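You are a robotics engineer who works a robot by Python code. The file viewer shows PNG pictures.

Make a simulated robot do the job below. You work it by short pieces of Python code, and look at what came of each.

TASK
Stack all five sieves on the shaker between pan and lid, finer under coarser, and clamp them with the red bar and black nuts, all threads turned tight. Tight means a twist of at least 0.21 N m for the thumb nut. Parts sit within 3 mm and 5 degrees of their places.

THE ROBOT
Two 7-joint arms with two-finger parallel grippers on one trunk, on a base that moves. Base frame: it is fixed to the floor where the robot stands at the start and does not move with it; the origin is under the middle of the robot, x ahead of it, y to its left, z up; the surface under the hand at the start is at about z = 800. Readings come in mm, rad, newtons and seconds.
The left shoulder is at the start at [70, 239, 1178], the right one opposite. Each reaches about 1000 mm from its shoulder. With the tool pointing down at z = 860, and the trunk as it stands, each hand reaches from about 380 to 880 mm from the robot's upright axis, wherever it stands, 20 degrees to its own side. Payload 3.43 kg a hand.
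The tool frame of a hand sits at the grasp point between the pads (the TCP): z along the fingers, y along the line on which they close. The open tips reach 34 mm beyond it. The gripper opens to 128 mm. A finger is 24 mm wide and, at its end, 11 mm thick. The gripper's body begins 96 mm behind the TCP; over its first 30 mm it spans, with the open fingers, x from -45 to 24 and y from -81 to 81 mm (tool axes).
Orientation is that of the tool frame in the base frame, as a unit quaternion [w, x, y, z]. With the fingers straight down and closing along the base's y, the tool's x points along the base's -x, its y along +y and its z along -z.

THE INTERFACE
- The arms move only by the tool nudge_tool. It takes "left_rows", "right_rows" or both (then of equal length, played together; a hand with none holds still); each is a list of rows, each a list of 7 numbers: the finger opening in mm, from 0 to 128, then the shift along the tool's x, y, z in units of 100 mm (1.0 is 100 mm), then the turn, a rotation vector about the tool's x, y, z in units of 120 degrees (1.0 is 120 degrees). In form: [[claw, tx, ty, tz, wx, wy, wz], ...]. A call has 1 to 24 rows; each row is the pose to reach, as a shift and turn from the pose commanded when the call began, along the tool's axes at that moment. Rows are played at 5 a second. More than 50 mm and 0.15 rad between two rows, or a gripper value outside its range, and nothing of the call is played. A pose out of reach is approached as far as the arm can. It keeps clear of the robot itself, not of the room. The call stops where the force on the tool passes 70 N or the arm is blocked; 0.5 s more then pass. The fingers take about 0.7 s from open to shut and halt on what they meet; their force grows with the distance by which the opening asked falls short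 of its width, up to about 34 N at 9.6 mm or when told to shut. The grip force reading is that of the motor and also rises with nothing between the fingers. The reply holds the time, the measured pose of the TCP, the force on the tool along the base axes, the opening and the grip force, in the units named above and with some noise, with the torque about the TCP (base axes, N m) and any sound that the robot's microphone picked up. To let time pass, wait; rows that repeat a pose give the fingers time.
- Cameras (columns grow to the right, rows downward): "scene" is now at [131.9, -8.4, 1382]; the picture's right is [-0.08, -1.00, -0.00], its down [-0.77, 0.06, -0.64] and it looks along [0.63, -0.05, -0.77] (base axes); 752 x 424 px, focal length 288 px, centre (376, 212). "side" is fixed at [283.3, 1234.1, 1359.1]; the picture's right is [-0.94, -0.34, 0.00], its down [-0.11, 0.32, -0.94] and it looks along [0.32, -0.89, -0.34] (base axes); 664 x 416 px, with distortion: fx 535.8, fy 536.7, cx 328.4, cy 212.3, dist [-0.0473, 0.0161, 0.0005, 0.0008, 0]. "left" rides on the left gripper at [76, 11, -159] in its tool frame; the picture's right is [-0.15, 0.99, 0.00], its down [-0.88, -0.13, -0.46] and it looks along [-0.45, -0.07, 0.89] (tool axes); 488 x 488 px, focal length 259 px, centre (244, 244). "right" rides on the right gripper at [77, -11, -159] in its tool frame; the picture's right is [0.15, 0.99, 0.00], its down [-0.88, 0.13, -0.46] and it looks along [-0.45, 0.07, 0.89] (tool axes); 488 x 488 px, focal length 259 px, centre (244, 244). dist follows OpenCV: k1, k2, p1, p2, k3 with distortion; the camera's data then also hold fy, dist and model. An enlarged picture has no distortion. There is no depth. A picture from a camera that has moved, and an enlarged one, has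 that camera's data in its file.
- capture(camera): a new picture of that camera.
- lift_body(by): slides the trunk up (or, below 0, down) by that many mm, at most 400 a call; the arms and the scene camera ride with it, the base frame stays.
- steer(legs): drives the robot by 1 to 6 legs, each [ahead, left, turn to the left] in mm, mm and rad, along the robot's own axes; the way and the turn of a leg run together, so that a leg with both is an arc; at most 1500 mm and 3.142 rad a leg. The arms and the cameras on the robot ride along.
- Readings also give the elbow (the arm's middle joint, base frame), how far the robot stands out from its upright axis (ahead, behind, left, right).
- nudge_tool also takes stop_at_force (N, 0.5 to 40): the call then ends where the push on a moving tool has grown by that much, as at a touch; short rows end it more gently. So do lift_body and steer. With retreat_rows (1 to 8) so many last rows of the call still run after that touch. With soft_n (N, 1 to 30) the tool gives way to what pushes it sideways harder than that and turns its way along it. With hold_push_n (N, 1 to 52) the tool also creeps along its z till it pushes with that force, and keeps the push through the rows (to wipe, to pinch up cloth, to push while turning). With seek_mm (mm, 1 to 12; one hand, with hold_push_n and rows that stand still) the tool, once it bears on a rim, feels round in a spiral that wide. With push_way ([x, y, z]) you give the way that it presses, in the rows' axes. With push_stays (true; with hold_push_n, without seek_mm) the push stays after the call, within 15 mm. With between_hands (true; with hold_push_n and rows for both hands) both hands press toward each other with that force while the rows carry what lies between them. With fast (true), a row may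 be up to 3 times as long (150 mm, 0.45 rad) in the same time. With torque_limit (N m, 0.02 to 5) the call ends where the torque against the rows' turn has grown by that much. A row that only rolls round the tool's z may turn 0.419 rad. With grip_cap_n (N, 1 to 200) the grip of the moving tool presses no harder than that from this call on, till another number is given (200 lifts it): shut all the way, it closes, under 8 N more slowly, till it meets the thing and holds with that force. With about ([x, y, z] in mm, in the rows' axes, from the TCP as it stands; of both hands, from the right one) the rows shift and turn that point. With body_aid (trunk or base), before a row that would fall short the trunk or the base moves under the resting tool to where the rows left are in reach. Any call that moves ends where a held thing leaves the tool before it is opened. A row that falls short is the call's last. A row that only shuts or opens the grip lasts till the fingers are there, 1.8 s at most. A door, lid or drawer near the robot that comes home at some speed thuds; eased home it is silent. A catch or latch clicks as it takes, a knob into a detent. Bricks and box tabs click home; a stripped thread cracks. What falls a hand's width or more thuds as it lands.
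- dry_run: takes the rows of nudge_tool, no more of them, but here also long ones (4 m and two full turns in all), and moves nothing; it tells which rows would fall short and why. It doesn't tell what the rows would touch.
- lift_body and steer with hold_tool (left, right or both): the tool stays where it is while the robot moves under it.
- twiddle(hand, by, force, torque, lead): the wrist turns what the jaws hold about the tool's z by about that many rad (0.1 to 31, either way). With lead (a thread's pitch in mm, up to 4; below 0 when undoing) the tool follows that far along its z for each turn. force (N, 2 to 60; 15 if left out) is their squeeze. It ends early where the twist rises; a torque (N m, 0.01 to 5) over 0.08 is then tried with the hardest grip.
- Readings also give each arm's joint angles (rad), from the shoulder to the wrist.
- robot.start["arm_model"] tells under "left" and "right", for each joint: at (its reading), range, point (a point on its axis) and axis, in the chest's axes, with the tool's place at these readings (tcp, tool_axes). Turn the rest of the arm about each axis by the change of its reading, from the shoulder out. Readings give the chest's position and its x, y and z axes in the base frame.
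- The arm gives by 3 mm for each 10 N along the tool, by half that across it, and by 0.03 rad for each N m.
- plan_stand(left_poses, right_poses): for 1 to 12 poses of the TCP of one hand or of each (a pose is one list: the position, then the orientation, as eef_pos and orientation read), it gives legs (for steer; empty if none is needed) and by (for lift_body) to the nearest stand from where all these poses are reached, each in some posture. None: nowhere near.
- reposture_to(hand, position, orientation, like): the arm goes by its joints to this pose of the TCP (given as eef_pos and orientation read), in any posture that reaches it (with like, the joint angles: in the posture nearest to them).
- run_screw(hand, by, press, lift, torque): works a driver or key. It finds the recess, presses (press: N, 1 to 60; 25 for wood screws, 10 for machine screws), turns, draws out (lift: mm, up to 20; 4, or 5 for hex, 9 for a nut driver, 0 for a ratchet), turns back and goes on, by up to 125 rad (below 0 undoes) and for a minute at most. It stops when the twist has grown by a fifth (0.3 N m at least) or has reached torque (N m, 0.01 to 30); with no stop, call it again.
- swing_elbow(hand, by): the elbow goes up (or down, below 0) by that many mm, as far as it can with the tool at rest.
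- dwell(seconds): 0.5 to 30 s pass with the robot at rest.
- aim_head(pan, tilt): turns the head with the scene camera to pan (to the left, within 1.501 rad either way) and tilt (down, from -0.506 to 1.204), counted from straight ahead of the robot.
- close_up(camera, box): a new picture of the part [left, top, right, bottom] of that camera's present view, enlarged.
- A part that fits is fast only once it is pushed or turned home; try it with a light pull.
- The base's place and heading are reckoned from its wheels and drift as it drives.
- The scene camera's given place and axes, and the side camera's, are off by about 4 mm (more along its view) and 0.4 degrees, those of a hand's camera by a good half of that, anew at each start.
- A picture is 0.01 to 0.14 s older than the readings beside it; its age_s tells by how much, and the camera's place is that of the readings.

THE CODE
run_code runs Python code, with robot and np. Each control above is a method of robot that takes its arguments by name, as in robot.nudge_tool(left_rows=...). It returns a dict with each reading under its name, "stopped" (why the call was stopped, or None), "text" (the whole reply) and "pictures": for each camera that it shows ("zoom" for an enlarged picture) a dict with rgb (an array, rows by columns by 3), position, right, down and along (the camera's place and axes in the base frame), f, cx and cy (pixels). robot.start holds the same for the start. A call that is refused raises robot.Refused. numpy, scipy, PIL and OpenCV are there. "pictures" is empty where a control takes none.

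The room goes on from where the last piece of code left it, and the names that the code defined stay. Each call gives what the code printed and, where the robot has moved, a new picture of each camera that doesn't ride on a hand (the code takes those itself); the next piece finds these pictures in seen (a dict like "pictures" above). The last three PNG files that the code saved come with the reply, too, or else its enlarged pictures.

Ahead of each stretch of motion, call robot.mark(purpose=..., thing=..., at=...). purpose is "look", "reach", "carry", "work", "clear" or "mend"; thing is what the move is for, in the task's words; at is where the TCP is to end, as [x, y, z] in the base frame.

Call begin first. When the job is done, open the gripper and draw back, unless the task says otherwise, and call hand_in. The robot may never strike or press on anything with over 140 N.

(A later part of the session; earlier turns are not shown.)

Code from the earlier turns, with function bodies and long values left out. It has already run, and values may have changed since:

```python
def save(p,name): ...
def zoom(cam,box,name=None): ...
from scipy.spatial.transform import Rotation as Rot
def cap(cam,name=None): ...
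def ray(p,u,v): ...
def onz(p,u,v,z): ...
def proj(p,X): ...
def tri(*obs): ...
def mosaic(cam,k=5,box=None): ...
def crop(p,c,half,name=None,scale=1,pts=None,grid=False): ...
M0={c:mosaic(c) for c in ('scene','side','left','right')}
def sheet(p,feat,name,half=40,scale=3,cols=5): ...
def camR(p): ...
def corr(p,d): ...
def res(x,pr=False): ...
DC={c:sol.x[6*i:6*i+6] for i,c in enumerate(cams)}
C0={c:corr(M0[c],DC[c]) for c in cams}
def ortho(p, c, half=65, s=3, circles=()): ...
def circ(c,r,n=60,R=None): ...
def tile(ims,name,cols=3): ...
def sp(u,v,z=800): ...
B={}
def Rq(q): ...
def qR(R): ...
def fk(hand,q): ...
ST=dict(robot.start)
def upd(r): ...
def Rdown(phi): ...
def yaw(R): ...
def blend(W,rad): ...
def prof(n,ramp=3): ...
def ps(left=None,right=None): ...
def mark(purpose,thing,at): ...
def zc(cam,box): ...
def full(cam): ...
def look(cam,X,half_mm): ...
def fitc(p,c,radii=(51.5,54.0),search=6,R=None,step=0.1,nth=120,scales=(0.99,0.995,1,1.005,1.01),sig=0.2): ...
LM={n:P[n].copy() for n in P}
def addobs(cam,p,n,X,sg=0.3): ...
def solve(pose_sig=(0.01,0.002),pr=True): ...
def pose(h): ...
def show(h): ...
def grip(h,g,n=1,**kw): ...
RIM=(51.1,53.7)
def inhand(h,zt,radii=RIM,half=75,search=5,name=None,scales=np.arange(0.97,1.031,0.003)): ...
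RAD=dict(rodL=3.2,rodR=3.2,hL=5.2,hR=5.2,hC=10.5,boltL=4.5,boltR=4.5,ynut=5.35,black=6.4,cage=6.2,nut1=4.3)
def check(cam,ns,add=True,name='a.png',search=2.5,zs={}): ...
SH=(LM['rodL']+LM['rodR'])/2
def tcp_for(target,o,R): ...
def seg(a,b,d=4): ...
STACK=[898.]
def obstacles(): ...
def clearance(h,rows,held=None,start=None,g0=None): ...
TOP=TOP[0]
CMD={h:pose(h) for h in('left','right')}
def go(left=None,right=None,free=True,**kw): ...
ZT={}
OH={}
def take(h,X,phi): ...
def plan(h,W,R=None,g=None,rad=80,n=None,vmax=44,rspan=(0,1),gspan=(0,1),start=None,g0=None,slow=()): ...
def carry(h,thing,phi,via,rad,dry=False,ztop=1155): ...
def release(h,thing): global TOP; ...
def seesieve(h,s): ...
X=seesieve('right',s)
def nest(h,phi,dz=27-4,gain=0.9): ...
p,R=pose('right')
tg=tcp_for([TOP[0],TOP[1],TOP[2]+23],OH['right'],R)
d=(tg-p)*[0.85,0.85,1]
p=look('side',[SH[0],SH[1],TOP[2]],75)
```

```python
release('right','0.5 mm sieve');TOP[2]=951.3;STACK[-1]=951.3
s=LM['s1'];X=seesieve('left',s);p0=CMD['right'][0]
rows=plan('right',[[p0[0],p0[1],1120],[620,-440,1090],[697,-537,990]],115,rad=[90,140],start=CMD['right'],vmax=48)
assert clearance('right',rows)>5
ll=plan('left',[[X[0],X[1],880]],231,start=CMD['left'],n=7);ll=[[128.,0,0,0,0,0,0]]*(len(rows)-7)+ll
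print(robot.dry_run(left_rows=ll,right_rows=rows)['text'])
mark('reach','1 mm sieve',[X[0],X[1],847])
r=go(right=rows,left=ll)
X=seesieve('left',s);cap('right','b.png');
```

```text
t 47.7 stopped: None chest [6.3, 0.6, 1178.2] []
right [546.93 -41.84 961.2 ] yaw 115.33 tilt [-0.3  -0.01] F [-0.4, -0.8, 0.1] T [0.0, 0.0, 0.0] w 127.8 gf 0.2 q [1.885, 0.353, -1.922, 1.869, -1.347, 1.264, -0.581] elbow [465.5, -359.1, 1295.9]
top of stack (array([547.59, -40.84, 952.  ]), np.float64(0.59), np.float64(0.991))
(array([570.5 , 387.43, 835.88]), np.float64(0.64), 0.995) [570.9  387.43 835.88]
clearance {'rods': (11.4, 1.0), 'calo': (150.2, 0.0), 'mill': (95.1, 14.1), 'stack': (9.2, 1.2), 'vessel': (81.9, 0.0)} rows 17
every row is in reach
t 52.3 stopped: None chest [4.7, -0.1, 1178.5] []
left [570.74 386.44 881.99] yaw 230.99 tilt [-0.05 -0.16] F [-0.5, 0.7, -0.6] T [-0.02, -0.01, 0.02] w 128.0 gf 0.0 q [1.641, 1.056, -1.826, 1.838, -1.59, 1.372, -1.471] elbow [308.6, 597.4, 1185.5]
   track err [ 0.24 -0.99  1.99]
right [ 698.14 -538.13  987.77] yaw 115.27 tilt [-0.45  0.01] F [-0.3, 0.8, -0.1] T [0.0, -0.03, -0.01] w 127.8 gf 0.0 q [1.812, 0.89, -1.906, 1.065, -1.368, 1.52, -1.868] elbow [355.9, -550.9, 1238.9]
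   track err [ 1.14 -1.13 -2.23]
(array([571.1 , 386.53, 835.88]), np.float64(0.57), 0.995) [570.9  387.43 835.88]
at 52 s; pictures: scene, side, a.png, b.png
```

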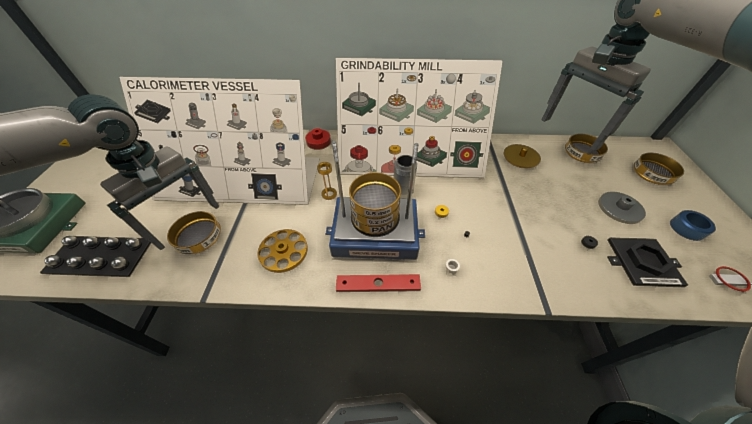

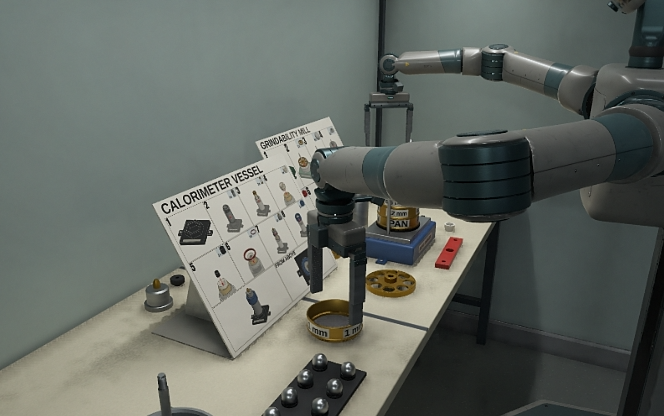

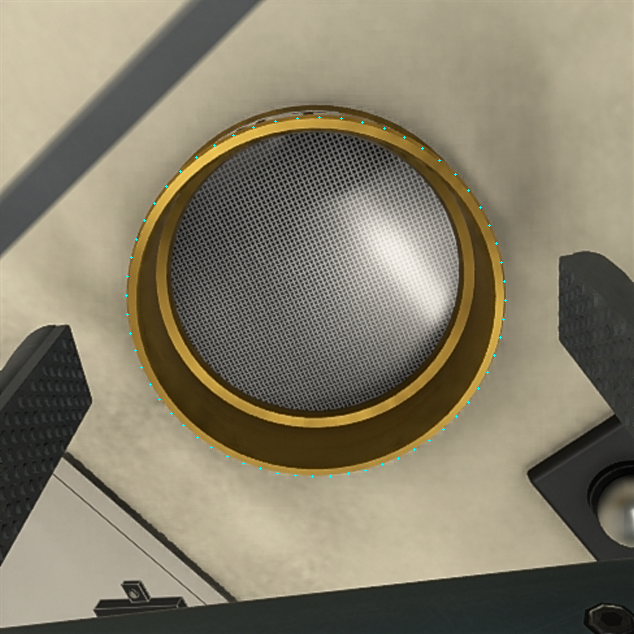

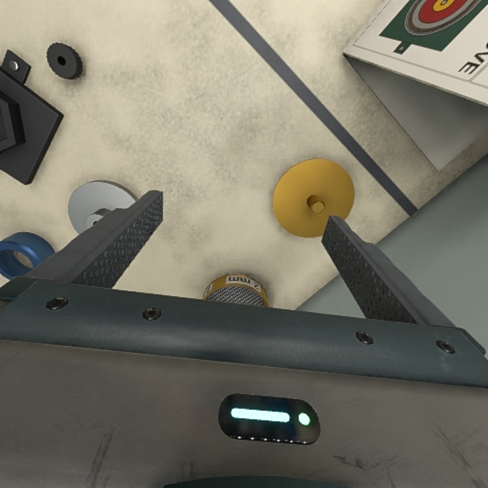

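```python
a=look('scene',TOP,75);print(fitc(a,TOP,RIM,scales=np.arange(0.97,1.031,0.003)))
TOP=np.array([547.0,-41.4,951.3])
take('left',X,231)
carry('left','1 mm sieve',231,[940,[485,80,1155]],[120,120,45])
check('left',['rodR','hC','hL'],add=False,name='b.png');
```

```text
(array([548.49, -41.64, 951.3 ]), np.float64(0.62), np.float64(0.994))
t 53.3 stopped: None chest [4.6, -0.2, 1178.5] []
left [571.81 385.29 846.99] yaw 231.08 tilt [-0.03 -0.17] F [0.3, -0.3, -0.8] T [0.0, -0.06, 0.02] w 128.0 gf 0.0 q [1.578, 1.042, -1.838, 1.817, -1.632, 1.314, -1.468] elbow [312.9, 592.3, 1172.4]
   track err [ 0.71 -1.24 -0.01]
t 53.9 stopped: None chest [4.8, -0.1, 1178.4] []
left [571.95 385.53 846.68] yaw 231.08 tilt [-0.05 -0.16] F [-0.8, 0.8, -0.8] T [0.05, 0.03, 0.0] w 107.4 gf 34.0 q [1.578, 1.042, -1.838, 1.817, -1.634, 1.314, -1.468] elbow [312.9, 592.3, 1172.4]
in hand [-0.3 -0.2 10.8] score 0.59 scale 0.997 world [572.28 385.61 835.88]
clearance {'rods': (12.6, 16.7), 'calo': (42.0, 0.0), 'mill': (198.6, 22.0), 'stack': (7.4, 22.0), 'vessel': (79.5, 22.0)} rows 22
every row is in reach
t 59.6 stopped: None chest [5.9, -2.8, 1176.5] []
left [ 545.05  -42.09 1002.31] yaw 231.15 tilt [0.04 0.09] F [0.3, 0.4, -0.8] T [-0.01, -0.02, 0.01] w 107.4 gf 33.9 q [1.834, 0.195, -1.735, 1.733, -1.337, 1.422, -0.75] elbow [483.2, 289.4, 1286.4]
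   track err [-1.6  -0.59 -1.79]
in hand [-0.3 -0.2 10.8] score 0.64 scale 0.997 world [545.41 -41.97 991.51]
TOP [547.  -41.4 951.3]
left rodR [ 537.19 -114.66 1071.65] d [-0.1 -1.2  0. ] score 0.9 r 2.98
left hC [409.8  -38.28 812.86] d [ 0.2 -1.3  0. ] score 0.84 r 10.50
left hL [414.97  33.45 812.84] d [ 0.1 -1.4  0. ] score 0.86 r 5.20
at 60 s; pictures: scene, side, a.png, b.png
```

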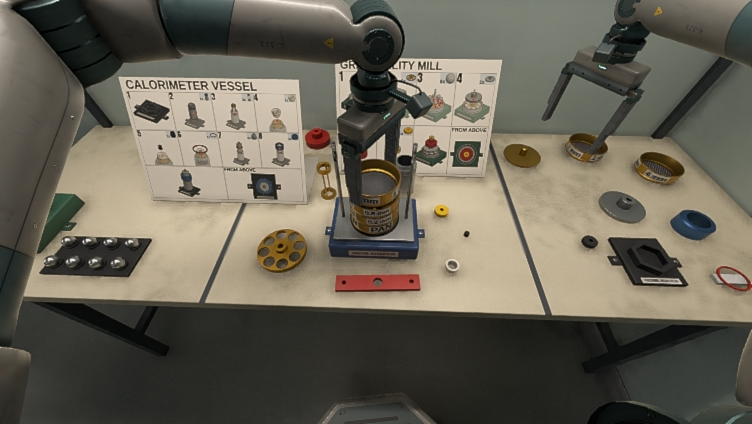

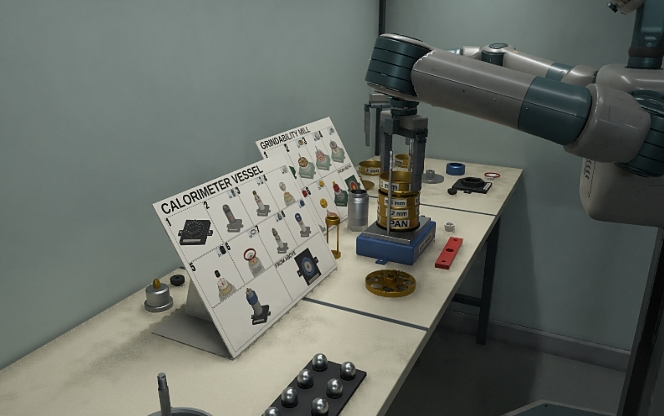

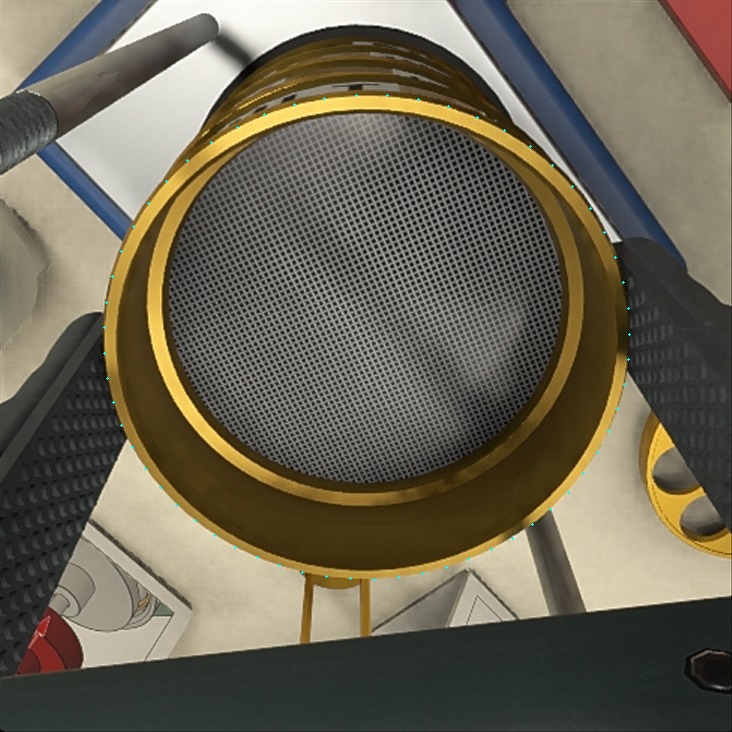

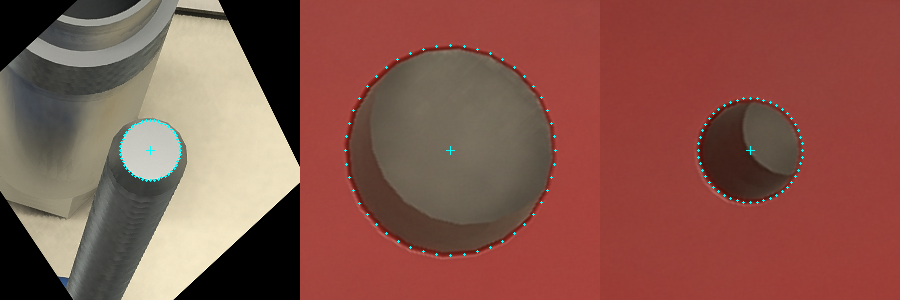

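```python
def nest(h,off=(0,0),dz=26.5-4,gain=0.7):
    p,R=pose(h);tg=tcp_for([TOP[0]+off[0],TOP[1]+off[1],TOP[2]+dz],OH[h],R);print('need',tg-p);tg[:2]=p[:2]+gain*(tg[:2]-p[:2])
    d=p[2]-tg[2]
    r=go(**{h:plan(h,[tg+[0,0,d-2.5],tg],R,rad=2,n=int(d/4.5)+2)},stop_at_force=6)
    inhand(h,ZT[h])
    p=look('side',[SH[0],SH[1],TOP[2]],75);save(p,'c.png')
nest('left',off=(0.5,-1.2))
```

```text
need [  2.09  -0.63 -17.71]
t 61.2 stopped: stopped in row 5 (left hand): the force on the tool changed by as much as was asked; the commanded pose now lies on the row's line, as far along as the tool got chest [5.8, -2.8, 1176.4] ["stopped in row 5 (left hand): the force on the tool changed by as much as was asked; the commanded pose now lies on the row's line, as far along as the tool got"]
left [547.6  -42.02 988.71] yaw 231.12 tilt [-0.06 -0.01] F [-0.7, 0.0, -0.2] T [-0.07, 0.03, 0.01] w 107.4 gf 34.2 q [1.813, 0.195, -1.745, 1.731, -1.358, 1.41, -0.75] elbow [483.2, 289.9, 1275.0]
in hand [-0.3 -0.2 10.8] score 0.64 scale 0.997 world [547.93 -41.92 977.91]
at 61 s; pictures: scene, side, c.png
```

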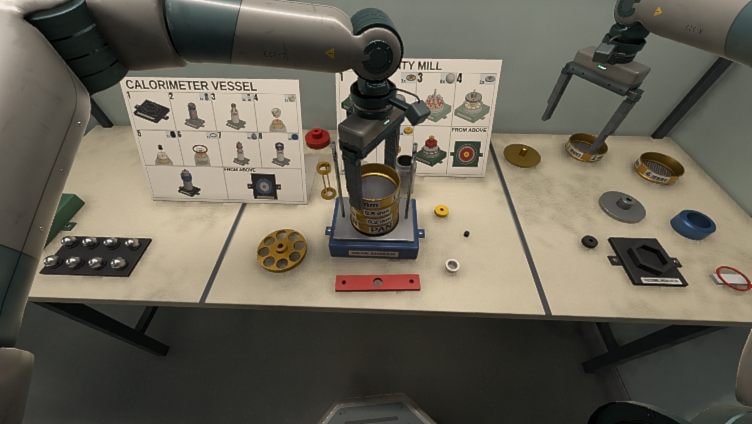

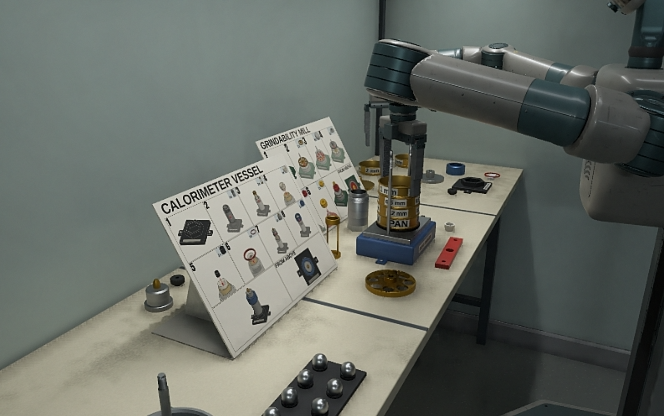

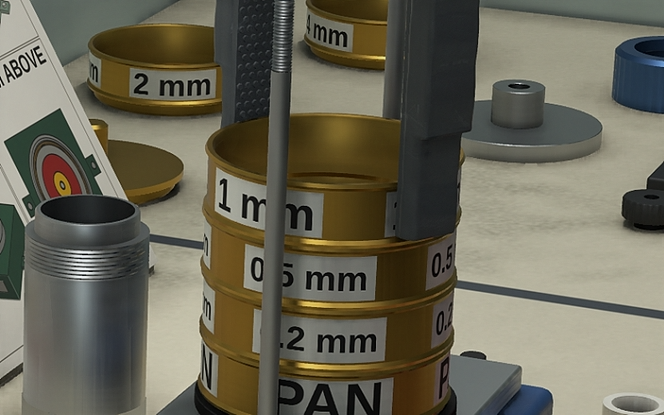

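```python
release('left','1 mm sieve');TOP[2]=977.9;STACK[-1]=977.9
p0=CMD['left'][0]
rows=plan('left',[[p0[0],p0[1],1150],[600,410,1155]],198,g=64,rad=[90],start=CMD['left'],vmax=48,rspan=(0.45,1),gspan=(0.5,1))
assert clearance('left',rows)>5
mark('clear','1 mm sieve',[600,410,1155])
r=go(left=rows)
a=look('scene',TOP,75);print(fitc(a,TOP,RIM,scales=np.arange(0.97,1.031,0.003)))
check('scene',['rodL','rodR','hL','hC','hR'],add=False,name='b.png');
LM['knob']=np.array([790.5,-514.5,837.]);RAD['knob']=7.5
check('right',['nut1','knob'],add=False,name='a.png');
print(ST['stands out'])
cap('left','c.png');
```

```text
t 61.9 stopped: None chest [5.8, -2.8, 1176.5] []
left [547.78 -41.92 988.67] yaw 231.11 tilt [-0.14  0.03] F [0.0, -0.6, 1.2] T [0.0, -0.02, 0.02] w 128.1 gf 0.1 q [1.813, 0.195, -1.745, 1.73, -1.356, 1.412, -0.752] elbow [483.2, 289.9, 1275.0]
top of stack (array([547.69, -42.04, 978.3 ]), np.float64(0.6), np.float64(0.994))
clearance {'rods': (15.9, 0.0), 'calo': (165.2, 8.6), 'mill': (183.3, 0.0), 'stack': (8.9, 0.0), 'vessel': (60.9, 0.0)} rows 16
t 65.6 stopped: None chest [6.4, -0.1, 1177.1] []
left [ 600.39  410.74 1157.79] yaw 198.05 tilt [0.36 0.11] F [0.1, -0.5, 0.3] T [0.02, 0.05, 0.0] w 65.6 gf 0.2 q [2.019, 0.965, -1.651, 1.564, -1.321, 1.854, -2.203] elbow [316.9, 573.0, 1291.9]
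   track err [0.39 0.74 2.79]
(array([548.19, -40.94, 977.9 ]), np.float64(0.59), np.float64(0.997))
scene rodL [ 555.09   29.58 1071.54] d [0.  0.2 0. ] score 0.66 r 3.01
scene rodR [ 537.29 -113.36 1071.65] d [0.  0.1 0. ] score 0.61 r 2.98
scene hL [414.77  34.95 812.84] d [-0.1  0.1  0. ] score 0.89 r 5.15
scene hC [409.8  -36.78 812.86] d [0.2 0.2 0. ] score 0.79 r 10.29
scene hR [ 404.47 -108.6   812.89] d [0.  0.2 0. ] score 0.88 r 5.10
right nut1 [ 468.23 -542.25  818.46] d [0.3 0.9 0. ] score 0.9 r 4.34
right knob [ 790.6 -513.2  837. ] d [0.1 1.3 0. ] score 0.87 r 7.05
[778.0, 299.0, 647.0, 631.0]
at 66 s; pictures: scene, side, b.png, a.png, c.png
```

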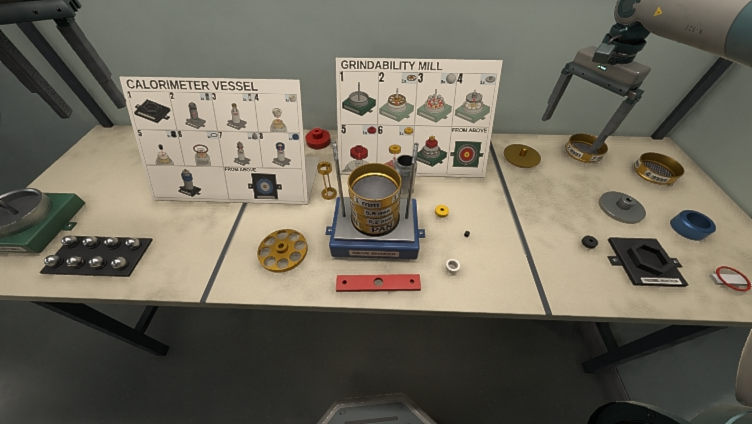

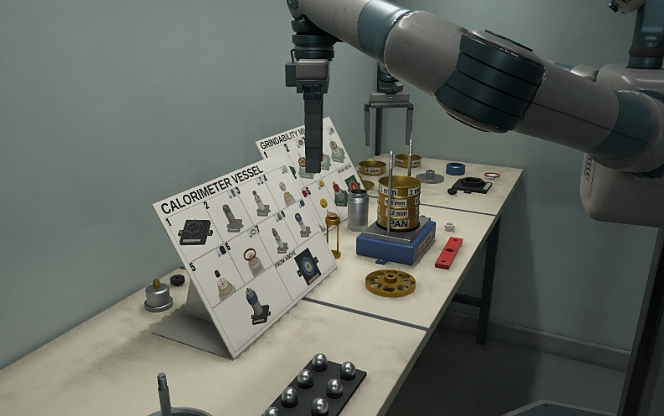

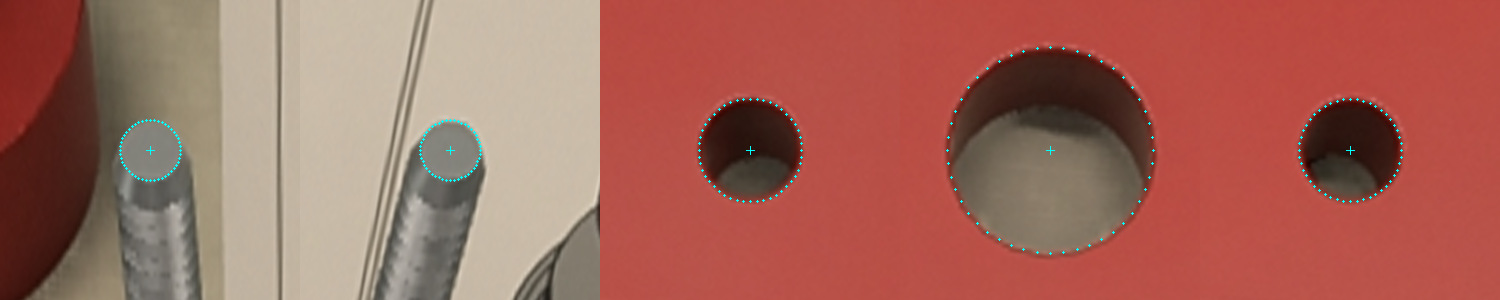

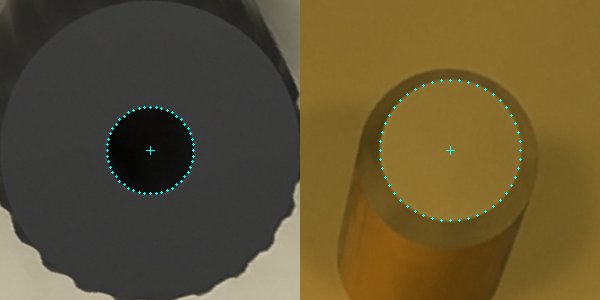

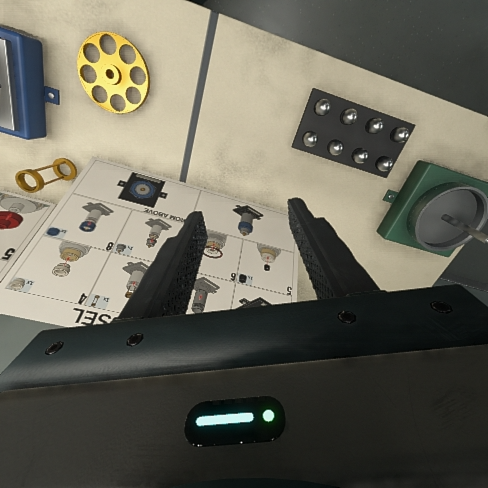

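```python
LM['knob']=np.array([790.6,-513.7,837.]);RAD['knob']=7.05;RAD['rodL']=RAD['rodR']=3.02
TOP=np.array([547.8,-41.0,977.9])
s=LM['s2'];mark('reach','2 mm sieve',[s[0],s[1],847])
r=upd(robot.steer(legs=[[100,-180,0]]));print(r['text'])
for h in CMD: CMD[h]=pose(h);print(CMD[h][0])
o1=check('scene',['rodL','rodR','hL','hC','hR','ynut','nut1','cage'],add=False,name='b.png',search=8)
X=seesieve('right',s);cap('right','c.png');
```

```text
clock: 68.0
left_eef_pos: [697.0, 233.0, 1159.4]
left_orientation: [0.002, -0.157, 0.988, 0.002]
left_contact_force: [0.1, 1.0, -0.1]
left_wrist_torque: [0.01, 0.0, 0.02]
left_grip_width: 65.6
left_finger_force: 0.0
left_joint angles: [2.019, 0.965, -1.651, 1.564, -1.319, 1.855, -2.203]
left_elbow: [411.8, 392.8, 1294.7]
right_eef_pos: [796.6, -715.3, 988.4]
right_orientation: [-0.002, 0.535, 0.845, -0.002]
right_contact_force: [-0.7, 0.3, 0.3]
right_wrist_torque: [-0.01, -0.01, 0.03]
right_grip_width: 127.8
right_finger_force: 0.1
right_joint angles: [1.829, 0.887, -1.937, 1.066, -1.349, 1.51, -1.869]
right_elbow: [457.9, -729.3, 1242.6]
trunk travel left (down, up): [-658.0, 282.0]
robot x, y, heading: [95.7, -180.6, -0.001]
stands out: [778.0, 299.0, 648.0, 631.0]
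chest position: [102.8, -179.2, 1176.3]
chest axes: [[1.0, 0.0007, -0.0039], [-0.0007, 1.0, -0.0002], [0.0039, 0.0002, 1.0]]
head pan, tilt: [-0.08, 0.878]
[ 697.8   232.57 1158.55]
[ 797.26 -715.87  990.03]
scene rodL [ 553.69   30.58 1071.54] d [-1.4  1.2  0. ] score 0.59 r 2.99
scene rodR [ 535.99 -112.26 1071.65] d [-1.3  1.2  0. ] score 0.67 r 2.99
scene hL [413.57  36.05 812.84] d [-1.3  1.2  0. ] score 0.89 r 5.15
scene hC [408.4  -35.78 812.86] d [-1.2  1.2  0. ] score 0.85 r 10.50
scene hR [ 403.27 -107.5   812.89] d [-1.2  1.3  0. ] score 0.89 r 5.25
scene ynut [ 590.11 -216.19  818.25] d [-1.2  1.4  0. ] score 0.92 r 5.24
scene nut1 [ 466.93 -541.65  818.46] d [-1.   1.5  0. ] score 0.88 r 4.26
scene cage [510.63 178.13 824.5 ] d [-1.3  1.1  0. ] score 0.87 r 6.82
(array([ 796.27, -713.61,  835.87]), np.float64(0.62), 1) [ 797.17 -716.81  835.87]
at 68 s; pictures: scene, side, b.png, a.png, c.png
```

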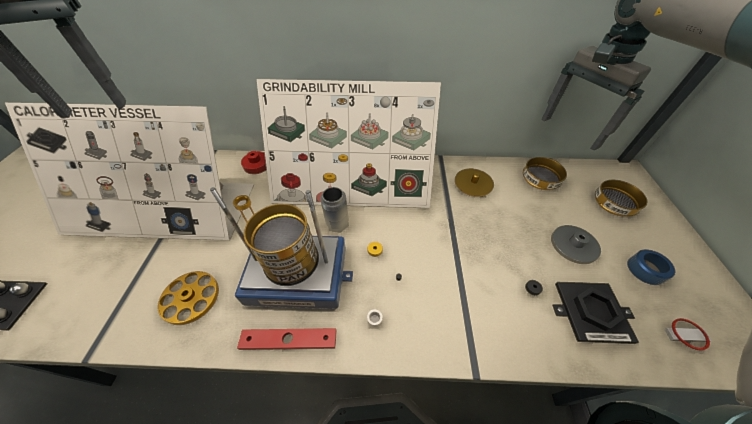

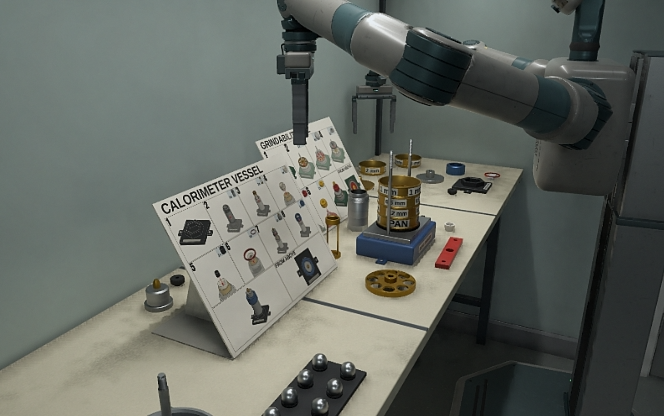

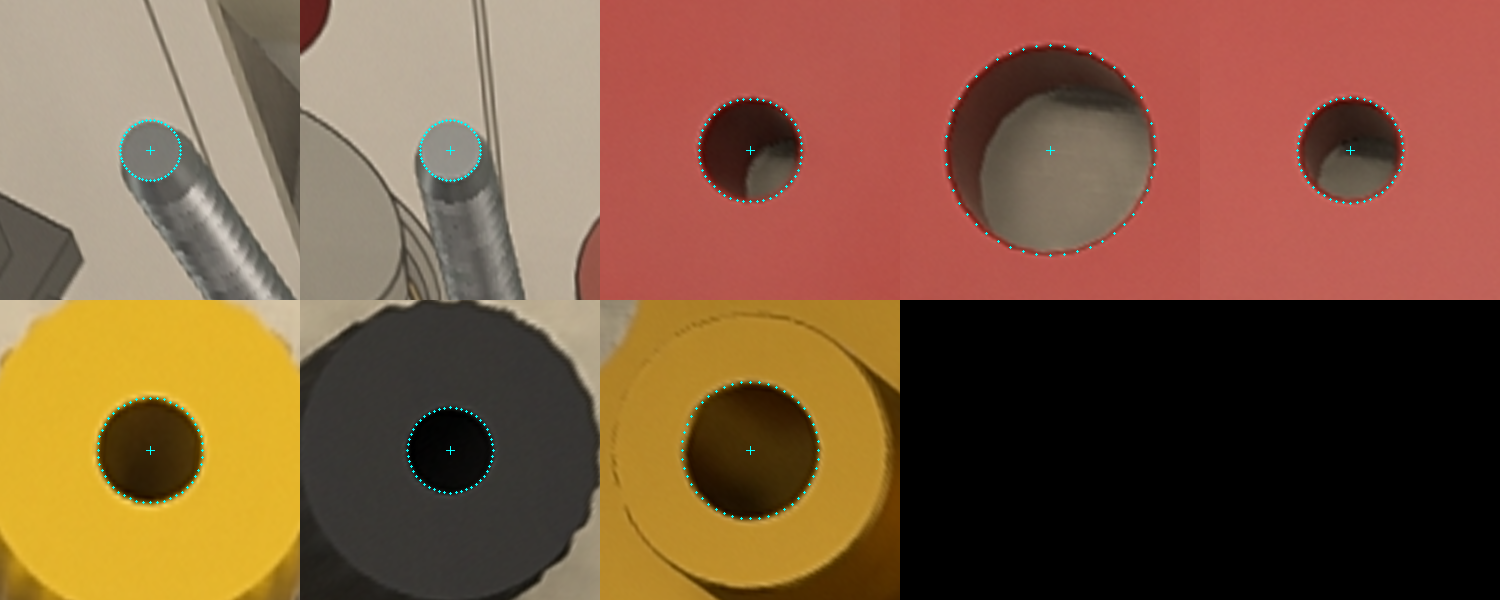

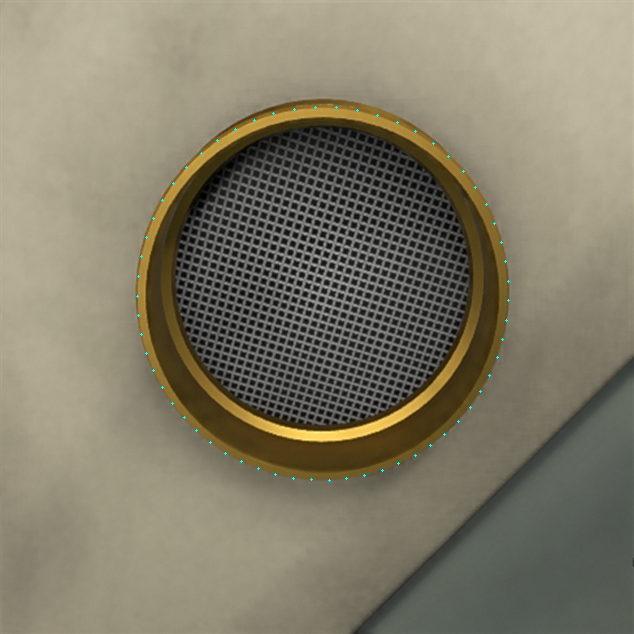

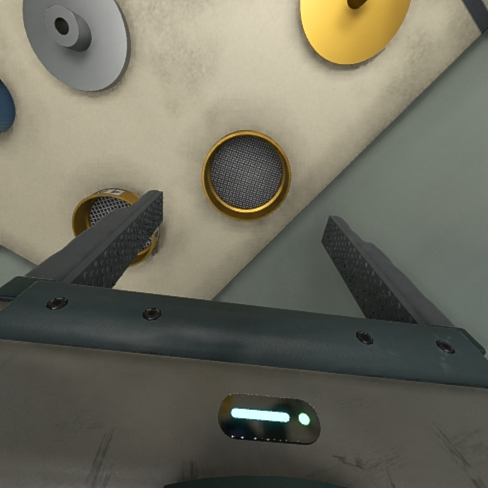

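```python
def shift_world(dx,dy,dth=0,c=(0,0)):
    global SH,TOP
    Rz=Rot.from_rotvec([0,0,dth]).as_matrix();c=np.array([c[0],c[1],0]);f=lambda X:Rz@(np.array(X,float)-c)+c+[dx,dy,0]
    for n in LM: LM[n]=f(LM[n])
    for n in B: B[n]=f(B[n])
    SH=f(SH);TOP=f(TOP)
    raw=C0['side']['raw'];cur=corr(raw,DC['side']);R=camR(raw)
    DC['side']=np.r_[R.T@(f(cur['position'])-raw['position']),Rot.from_matrix(R.T@Rz@camR(cur)).as_rotvec()]
C0['side']=corr(M0['side'],DC['side']);C0['side']['raw']={k_:M0['side'][k_] for k_ in('position','right','down','along')}
RAD['nut2']=4.3;LM['nut2']=np.array([961.8,336,818.5]);check('side',['nut2'],add=False,name='b.png',search=5)
LM['nut2']=check('side',['nut2'],add=False,name='b.png',search=5)['nut2']
shift_world(-1.3,1.1)
CMD['right']=(CMD['right'][0]+[-0.8,0.8,1.5],Rot.from_matrix([CMD['right'][1],Rdown(115)]).mean().as_matrix())
def take(h,X,phi):
    r=go(**{h:plan(h,[[X[0],X[1],847]],phi,vmax=36,start=CMD[h])});assert not r['stopped']
    p=pose(h)[0];o=inhand(h,p[2]-X[2],search=9);assert np.hypot(o[0],o[1])<5
    grip(h,94);assert 103<ST[h+'_grip_width']<110
    ZT[h]=pose(h)[0][2]-X[2];OH[h]=inhand(h,ZT[h])
take('right',X,115)
h='right';tg=tcp_for([TOP[0],TOP[1],TOP[2]+42],OH[h],Rdown(115));p0=CMD[h][0]
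for via in ([540,-200,1155],[560,-220,1160]):
    rows=plan(h,[[p0[0],p0[1],900],via,[tg[0],tg[1],1160],tg],115,rad=[60,120,45],start=CMD[h],vmax=49,slow=[([tg[0],tg[1],1140],110,0.4)])
    clearance(h,rows,held=(54,ZT[h],ZT[h]+35))
```

```text
side nut2 [961.9 334.3 818.5] d [ 0.1 -1.7  0. ] score 0.8 r 4.34
side nut2 [961.9 334.3 818.5] d [ 0.1 -1.7  0. ] score 0.8 r 4.34
t 69.8 stopped: None chest [103.2, -179.6, 1176.3] []
right [ 796.84 -715.15  843.19] yaw 115.34 tilt [-0.19 -0.02] F [-0.4, 0.0, 1.3] T [0.02, 0.01, 0.01] w 127.8 gf 0.1 q [1.59, 0.874, -1.923, 1.045, -1.386, 1.285, -1.869] elbow [463.9, -731.1, 1174.9]
   track err [ 0.57 -1.55 -3.81]
in hand [ 1.6  -0.8   7.32] score 0.56 scale 0.991 world [ 795.41 -714.05  835.87]
t 70.3 stopped: None chest [103.0, -179.6, 1176.3] []
right [ 796.9  -715.49  843.09] yaw 115.33 tilt [-0.2  -0.03] F [-1.4, -0.2, 1.1] T [-0.04, 0.01, -0.01] w 106.6 gf 34.3 q [1.59, 0.874, -1.923, 1.044, -1.386, 1.285, -1.871] elbow [465.7, -729.4, 1170.8]
in hand [ 1.7  -0.2   7.22] score 0.52 scale 0.988 world [ 795.96 -714.04  835.87]
clearance {'rods': (11.1, 21.4), 'calo': (179.0, 26.0), 'mill': (83.5, 8.3), 'stack': (4.5, 26.0), 'vessel': (100.6, 26.0)} rows 26
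clearance {'rods': (11.1, 21.4), 'calo': (179.0, 26.0), 'mill': (82.8, 8.3), 'stack': (4.5, 26.0), 'vessel': (100.6, 26.0)} rows 26
at 70 s; pictures: scene, side, b.png
```

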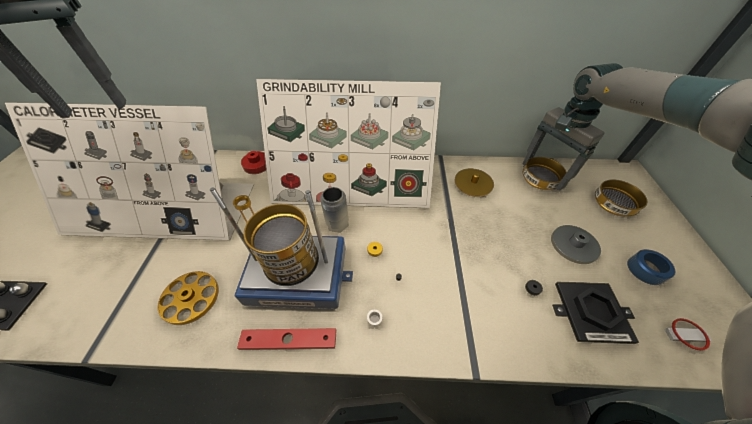

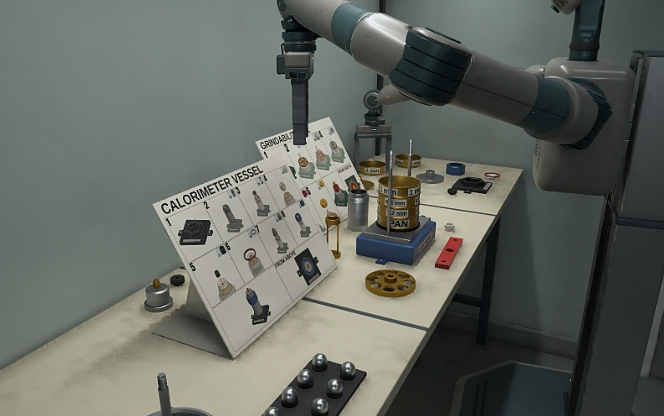

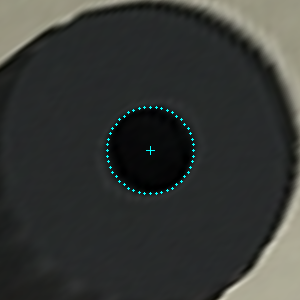

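```python
def carry2(h,thing,via,off=(0,0),held=None,hov=35+7,phi=115,ztop=1135,rad=[70,140,50],radii=RIM,half=75):
    Rt=Rdown(phi);tg=tcp_for([TOP[0]+off[0],TOP[1]+off[1],TOP[2]+hov],OH[h],Rt);p0=CMD[h][0];held=held or (54,ZT[h],ZT[h]+35)
    rows=plan(h,[[p0[0],p0[1],910],via,[tg[0],tg[1],ztop+22],[tg[0],tg[1],ztop]],Rt,rad=rad,start=CMD[h],vmax=48,rspan=(0.1,0.8))
    assert clearance(h,rows,held=held)>8 and len(rows)<=24
    t_=robot.dry_run(**{h+'_rows':rows})['text'];assert t_.startswith('every'),t_
    mark('carry',thing,tg-[0,0,15])
    r=go(**{h:rows});assert not r['stopped']
    OH[h]=inhand(h,ZT[h],radii=radii,half=half);assert np.linalg.norm(pose(h)[0][:2]-tg[:2])<6
    r=go(**{h:plan(h,[tg],Rt,start=CMD[h],vmax=30)})
    OH[h]=inhand(h,ZT[h],name='a.png',radii=radii,half=half);print('TOP',TOP,'SH',SH)
    check(h,['rodL','hL','hC'],add=False,name='b.png')
CMD['right']=(CMD['right'][0]-[0,0,1.5],CMD['right'][1])
carry2('right','2 mm sieve',[560,-230,1157],off=(-0.6,-0.4))
```

```text
clearance {'rods': (21.2, 21.0), 'calo': (217.4, 21.0), 'mill': (87.3, 8.7), 'stack': (113.9, 21.0), 'vessel': (194.4, 21.0)} rows 21
t 75.8 stopped: None chest [103.0, -177.5, 1178.3] []
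right [ 547.34  -45.18 1135.46] yaw 115.27 tilt [-0.27 -0.04] F [-0.1, 0.7, -1.4] T [0.01, -0.02, 0.02] w 106.6 gf 34.3 q [2.152, -0.01, -1.686, 1.681, -1.0, 1.408, -0.403] elbow [529.0, -381.0, 1408.0]
   track err [ 0.54 -3.42  0.46]
in hand [ 1.7  -0.2   7.22] score 0.59 scale 0.988 world [ 546.4   -43.73 1128.24]
t 77.6 stopped: None chest [103.2, -177.3, 1178.5] []
right [ 547.29  -43.5  1027.65] yaw 115.37 tilt [-0.22 -0.01] F [0.1, -1.1, -1.4] T [0.0, 0.0, -0.02] w 106.6 gf 33.9 q [2.03, -0.042, -1.812, 1.784, -1.155, 1.244, -0.311] elbow [554.5, -367.8, 1360.0]
   track err [ 0.49 -1.74  0.53]
in hand [ 1.7  -0.2   7.22] score 0.56 scale 0.988 world [ 546.35  -42.05 1020.43]
TOP [546.5 -39.9 977.9] SH [ 544.89  -40.94 1071.59]
right rodL [ 554.79   30.68 1071.54] d [1.  0.2 0. ] score 0.95 r 3.02
right hL [414.07  36.55 812.84] d [0.5 0.6 0. ] score 0.86 r 5.25
right hC [408.9  -35.38 812.86] d [0.6 0.5 0. ] score 0.8 r 10.50
at 78 s; pictures: scene, side, a.png, b.png
```

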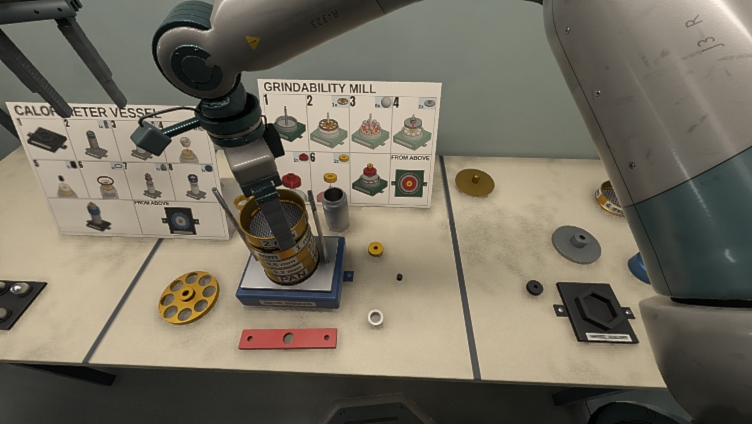

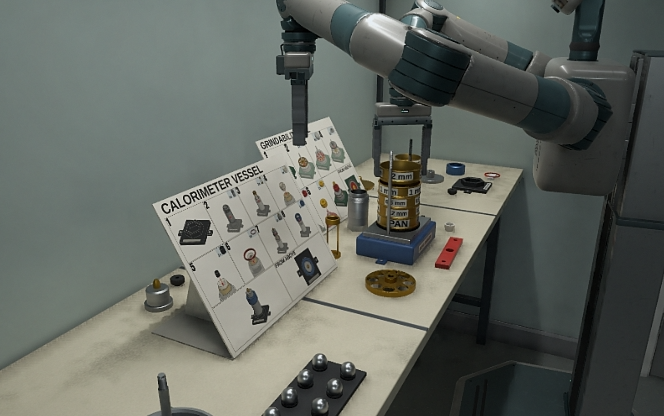

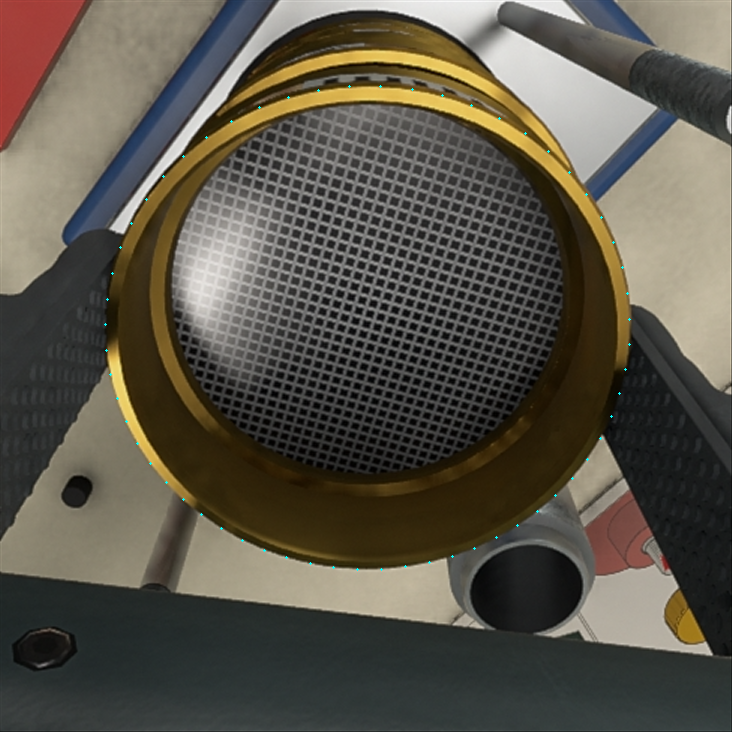

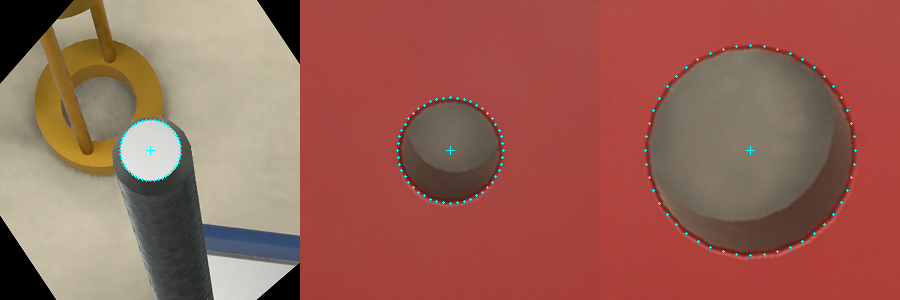

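```python
ZT['right']=8.8;OH['right']=inhand('right',ZT['right'])
a=look('right',TOP,75);crop(a,(244,130),(244,130),'a.png',3,pts=np.vstack([circ(TOP+[0.8,0.3,0],53.7),circ(TOP+[0.8,0.3,0],51.1)]));
nest('right',off=(0.2,-0.1),gain=0.8)
```

```text
in hand [ 1.  -0.1  8.8] score 0.57 scale 0.997 world [ 546.74  -42.64 1018.85]
need [ -0.04   2.64 -18.45]
t 79.3 stopped: stopped in row 6 (right hand): the force on the tool changed by as much as was asked; the commanded pose now lies on the row's line, as far along as the tool got chest [103.1, -177.4, 1178.4] ["stopped in row 6 (right hand): the force on the tool changed by as much as was asked; the commanded pose now lies on the row's line, as far along as the tool got"]
right [ 545.93  -41.33 1014.47] yaw 115.29 tilt [-0.1  -0.21] F [-0.6, -0.7, -1.0] T [0.02, -0.03, 0.03] w 106.6 gf 33.9 q [2.012, -0.054, -1.824, 1.785, -1.176, 1.229, -0.298] elbow [559.4, -366.2, 1352.4]
in hand [ 1.  -0.1  8.8] score 0.56 scale 0.997 world [ 545.4   -40.5  1005.67]
at 79 s; pictures: scene, side, a.png, c.png
```

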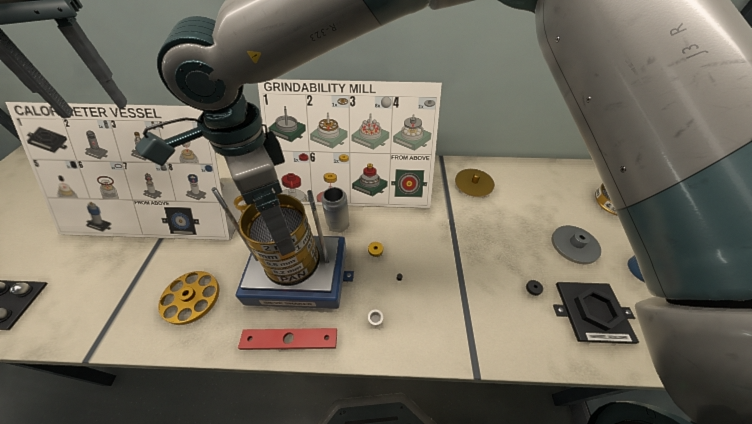

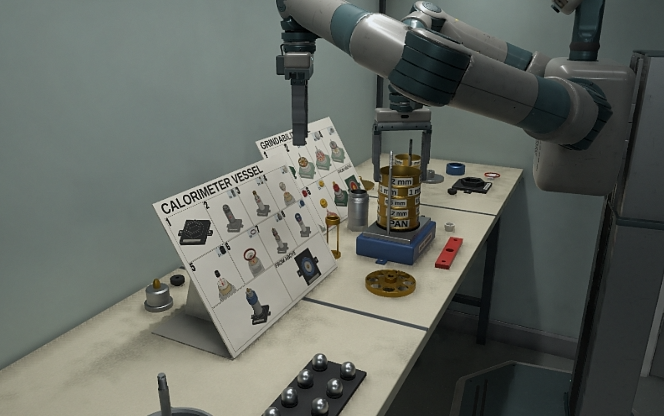

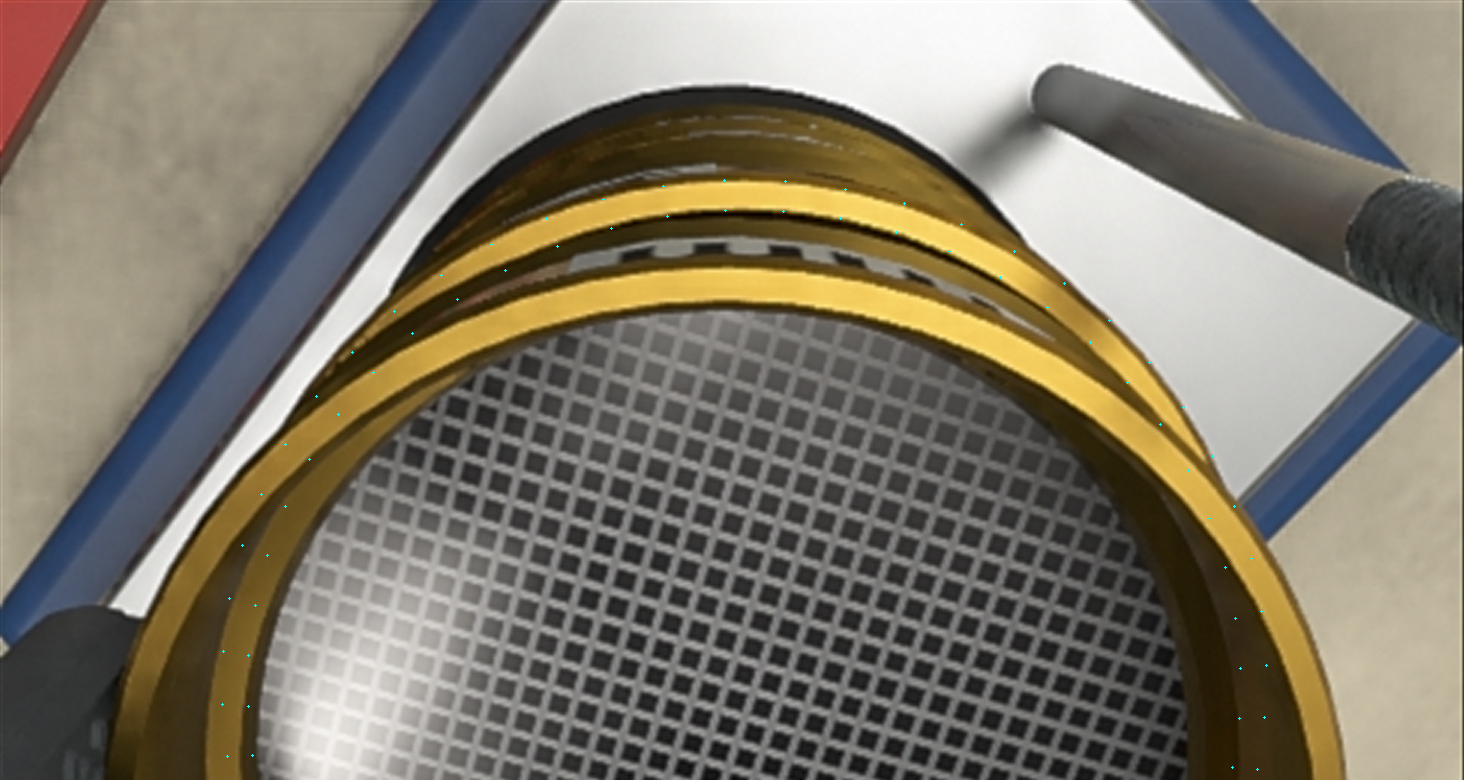

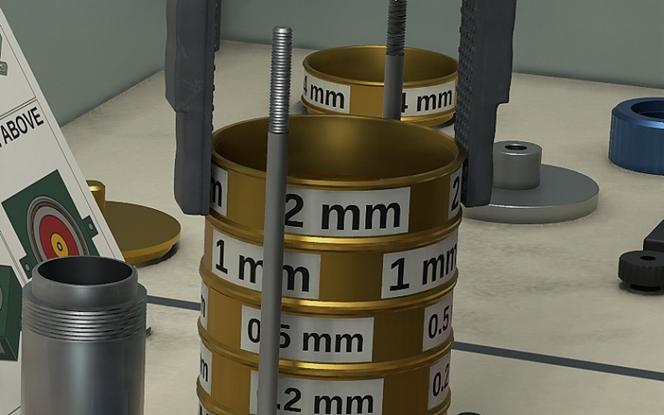

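```python
release('right','2 mm sieve')
s=LM['s4'];f_=fitc(look('scene',s,70),s,RIM);print(f_);s=f_[0]+[-0.5,1.5,0];p0=CMD['right'][0]
rows=plan('right',[[p0[0],p0[1],1145],[s[0],s[1],1030],[s[0],s[1],885]],115,rad=[85,130],start=CMD['right'],vmax=49.8)
if len(rows)>24: rows=plan('right',[[p0[0],p0[1],1140],[580,-240,1125],[s[0],s[1],960],[s[0],s[1],890]],115,rad=[85,100,130],start=CMD['right'],vmax=49.8)
assert clearance('right',rows)>5 and len(rows)<=24
print(robot.dry_run(right_rows=rows)['text'])
mark('reach','4 mm sieve',[s[0],s[1],847])
r=go(right=rows)
X=seesieve('right',s)
a=look('scene',TOP,75);print(fitc(a,TOP,RIM,scales=np.arange(0.97,1.031,0.003)))
save(look('side',[SH[0],SH[1],960],110),'c.png')
```

```text
t 79.8 stopped: None chest [103.0, -177.4, 1178.5] []
right [ 545.79  -42.23 1014.49] yaw 114.82 tilt [-0.21 -0.12] F [0.2, -0.1, -0.1] T [-0.02, 0.02, 0.0] w 127.9 gf 0.0 q [2.012, -0.052, -1.826, 1.785, -1.175, 1.229, -0.291] elbow [559.4, -366.2, 1352.4]
top of stack (array([ 545.49,  -41.04, 1004.9 ]), np.float64(0.6), np.float64(1.0030000000000001))
(array([ 684.79, -868.54,  835.87]), np.float64(0.17), 1.01)
clearance {'rods': (36.1, 3.6), 'calo': (166.1, 0.0), 'mill': (145.4, 11.2), 'stack': (9.8, 0.7), 'vessel': (109.6, 0.0)} rows 24
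every row is in reach
t 86.1 stopped: None chest [101.7, -180.5, 1177.8] []
right [ 679.46 -864.12  881.69] yaw 114.85 tilt [0.05 0.05] F [-0.1, 0.1, 0.4] T [-0.01, -0.03, 0.01] w 127.9 gf 0.1 q [1.735, 1.204, -2.007, 1.169, -1.403, 1.33, -2.072] elbow [347.8, -810.4, 1192.8]
   track err [-4.83  2.92 -3.31]
(array([ 688.39, -870.44,  835.87]), np.float64(0.55), 0.995) [ 684.29 -867.04  835.87]
(array([ 546.59,  -39.14, 1004.9 ]), np.float64(0.61), np.float64(0.994))
at 86 s; pictures: scene, side, a.png, c.png
```

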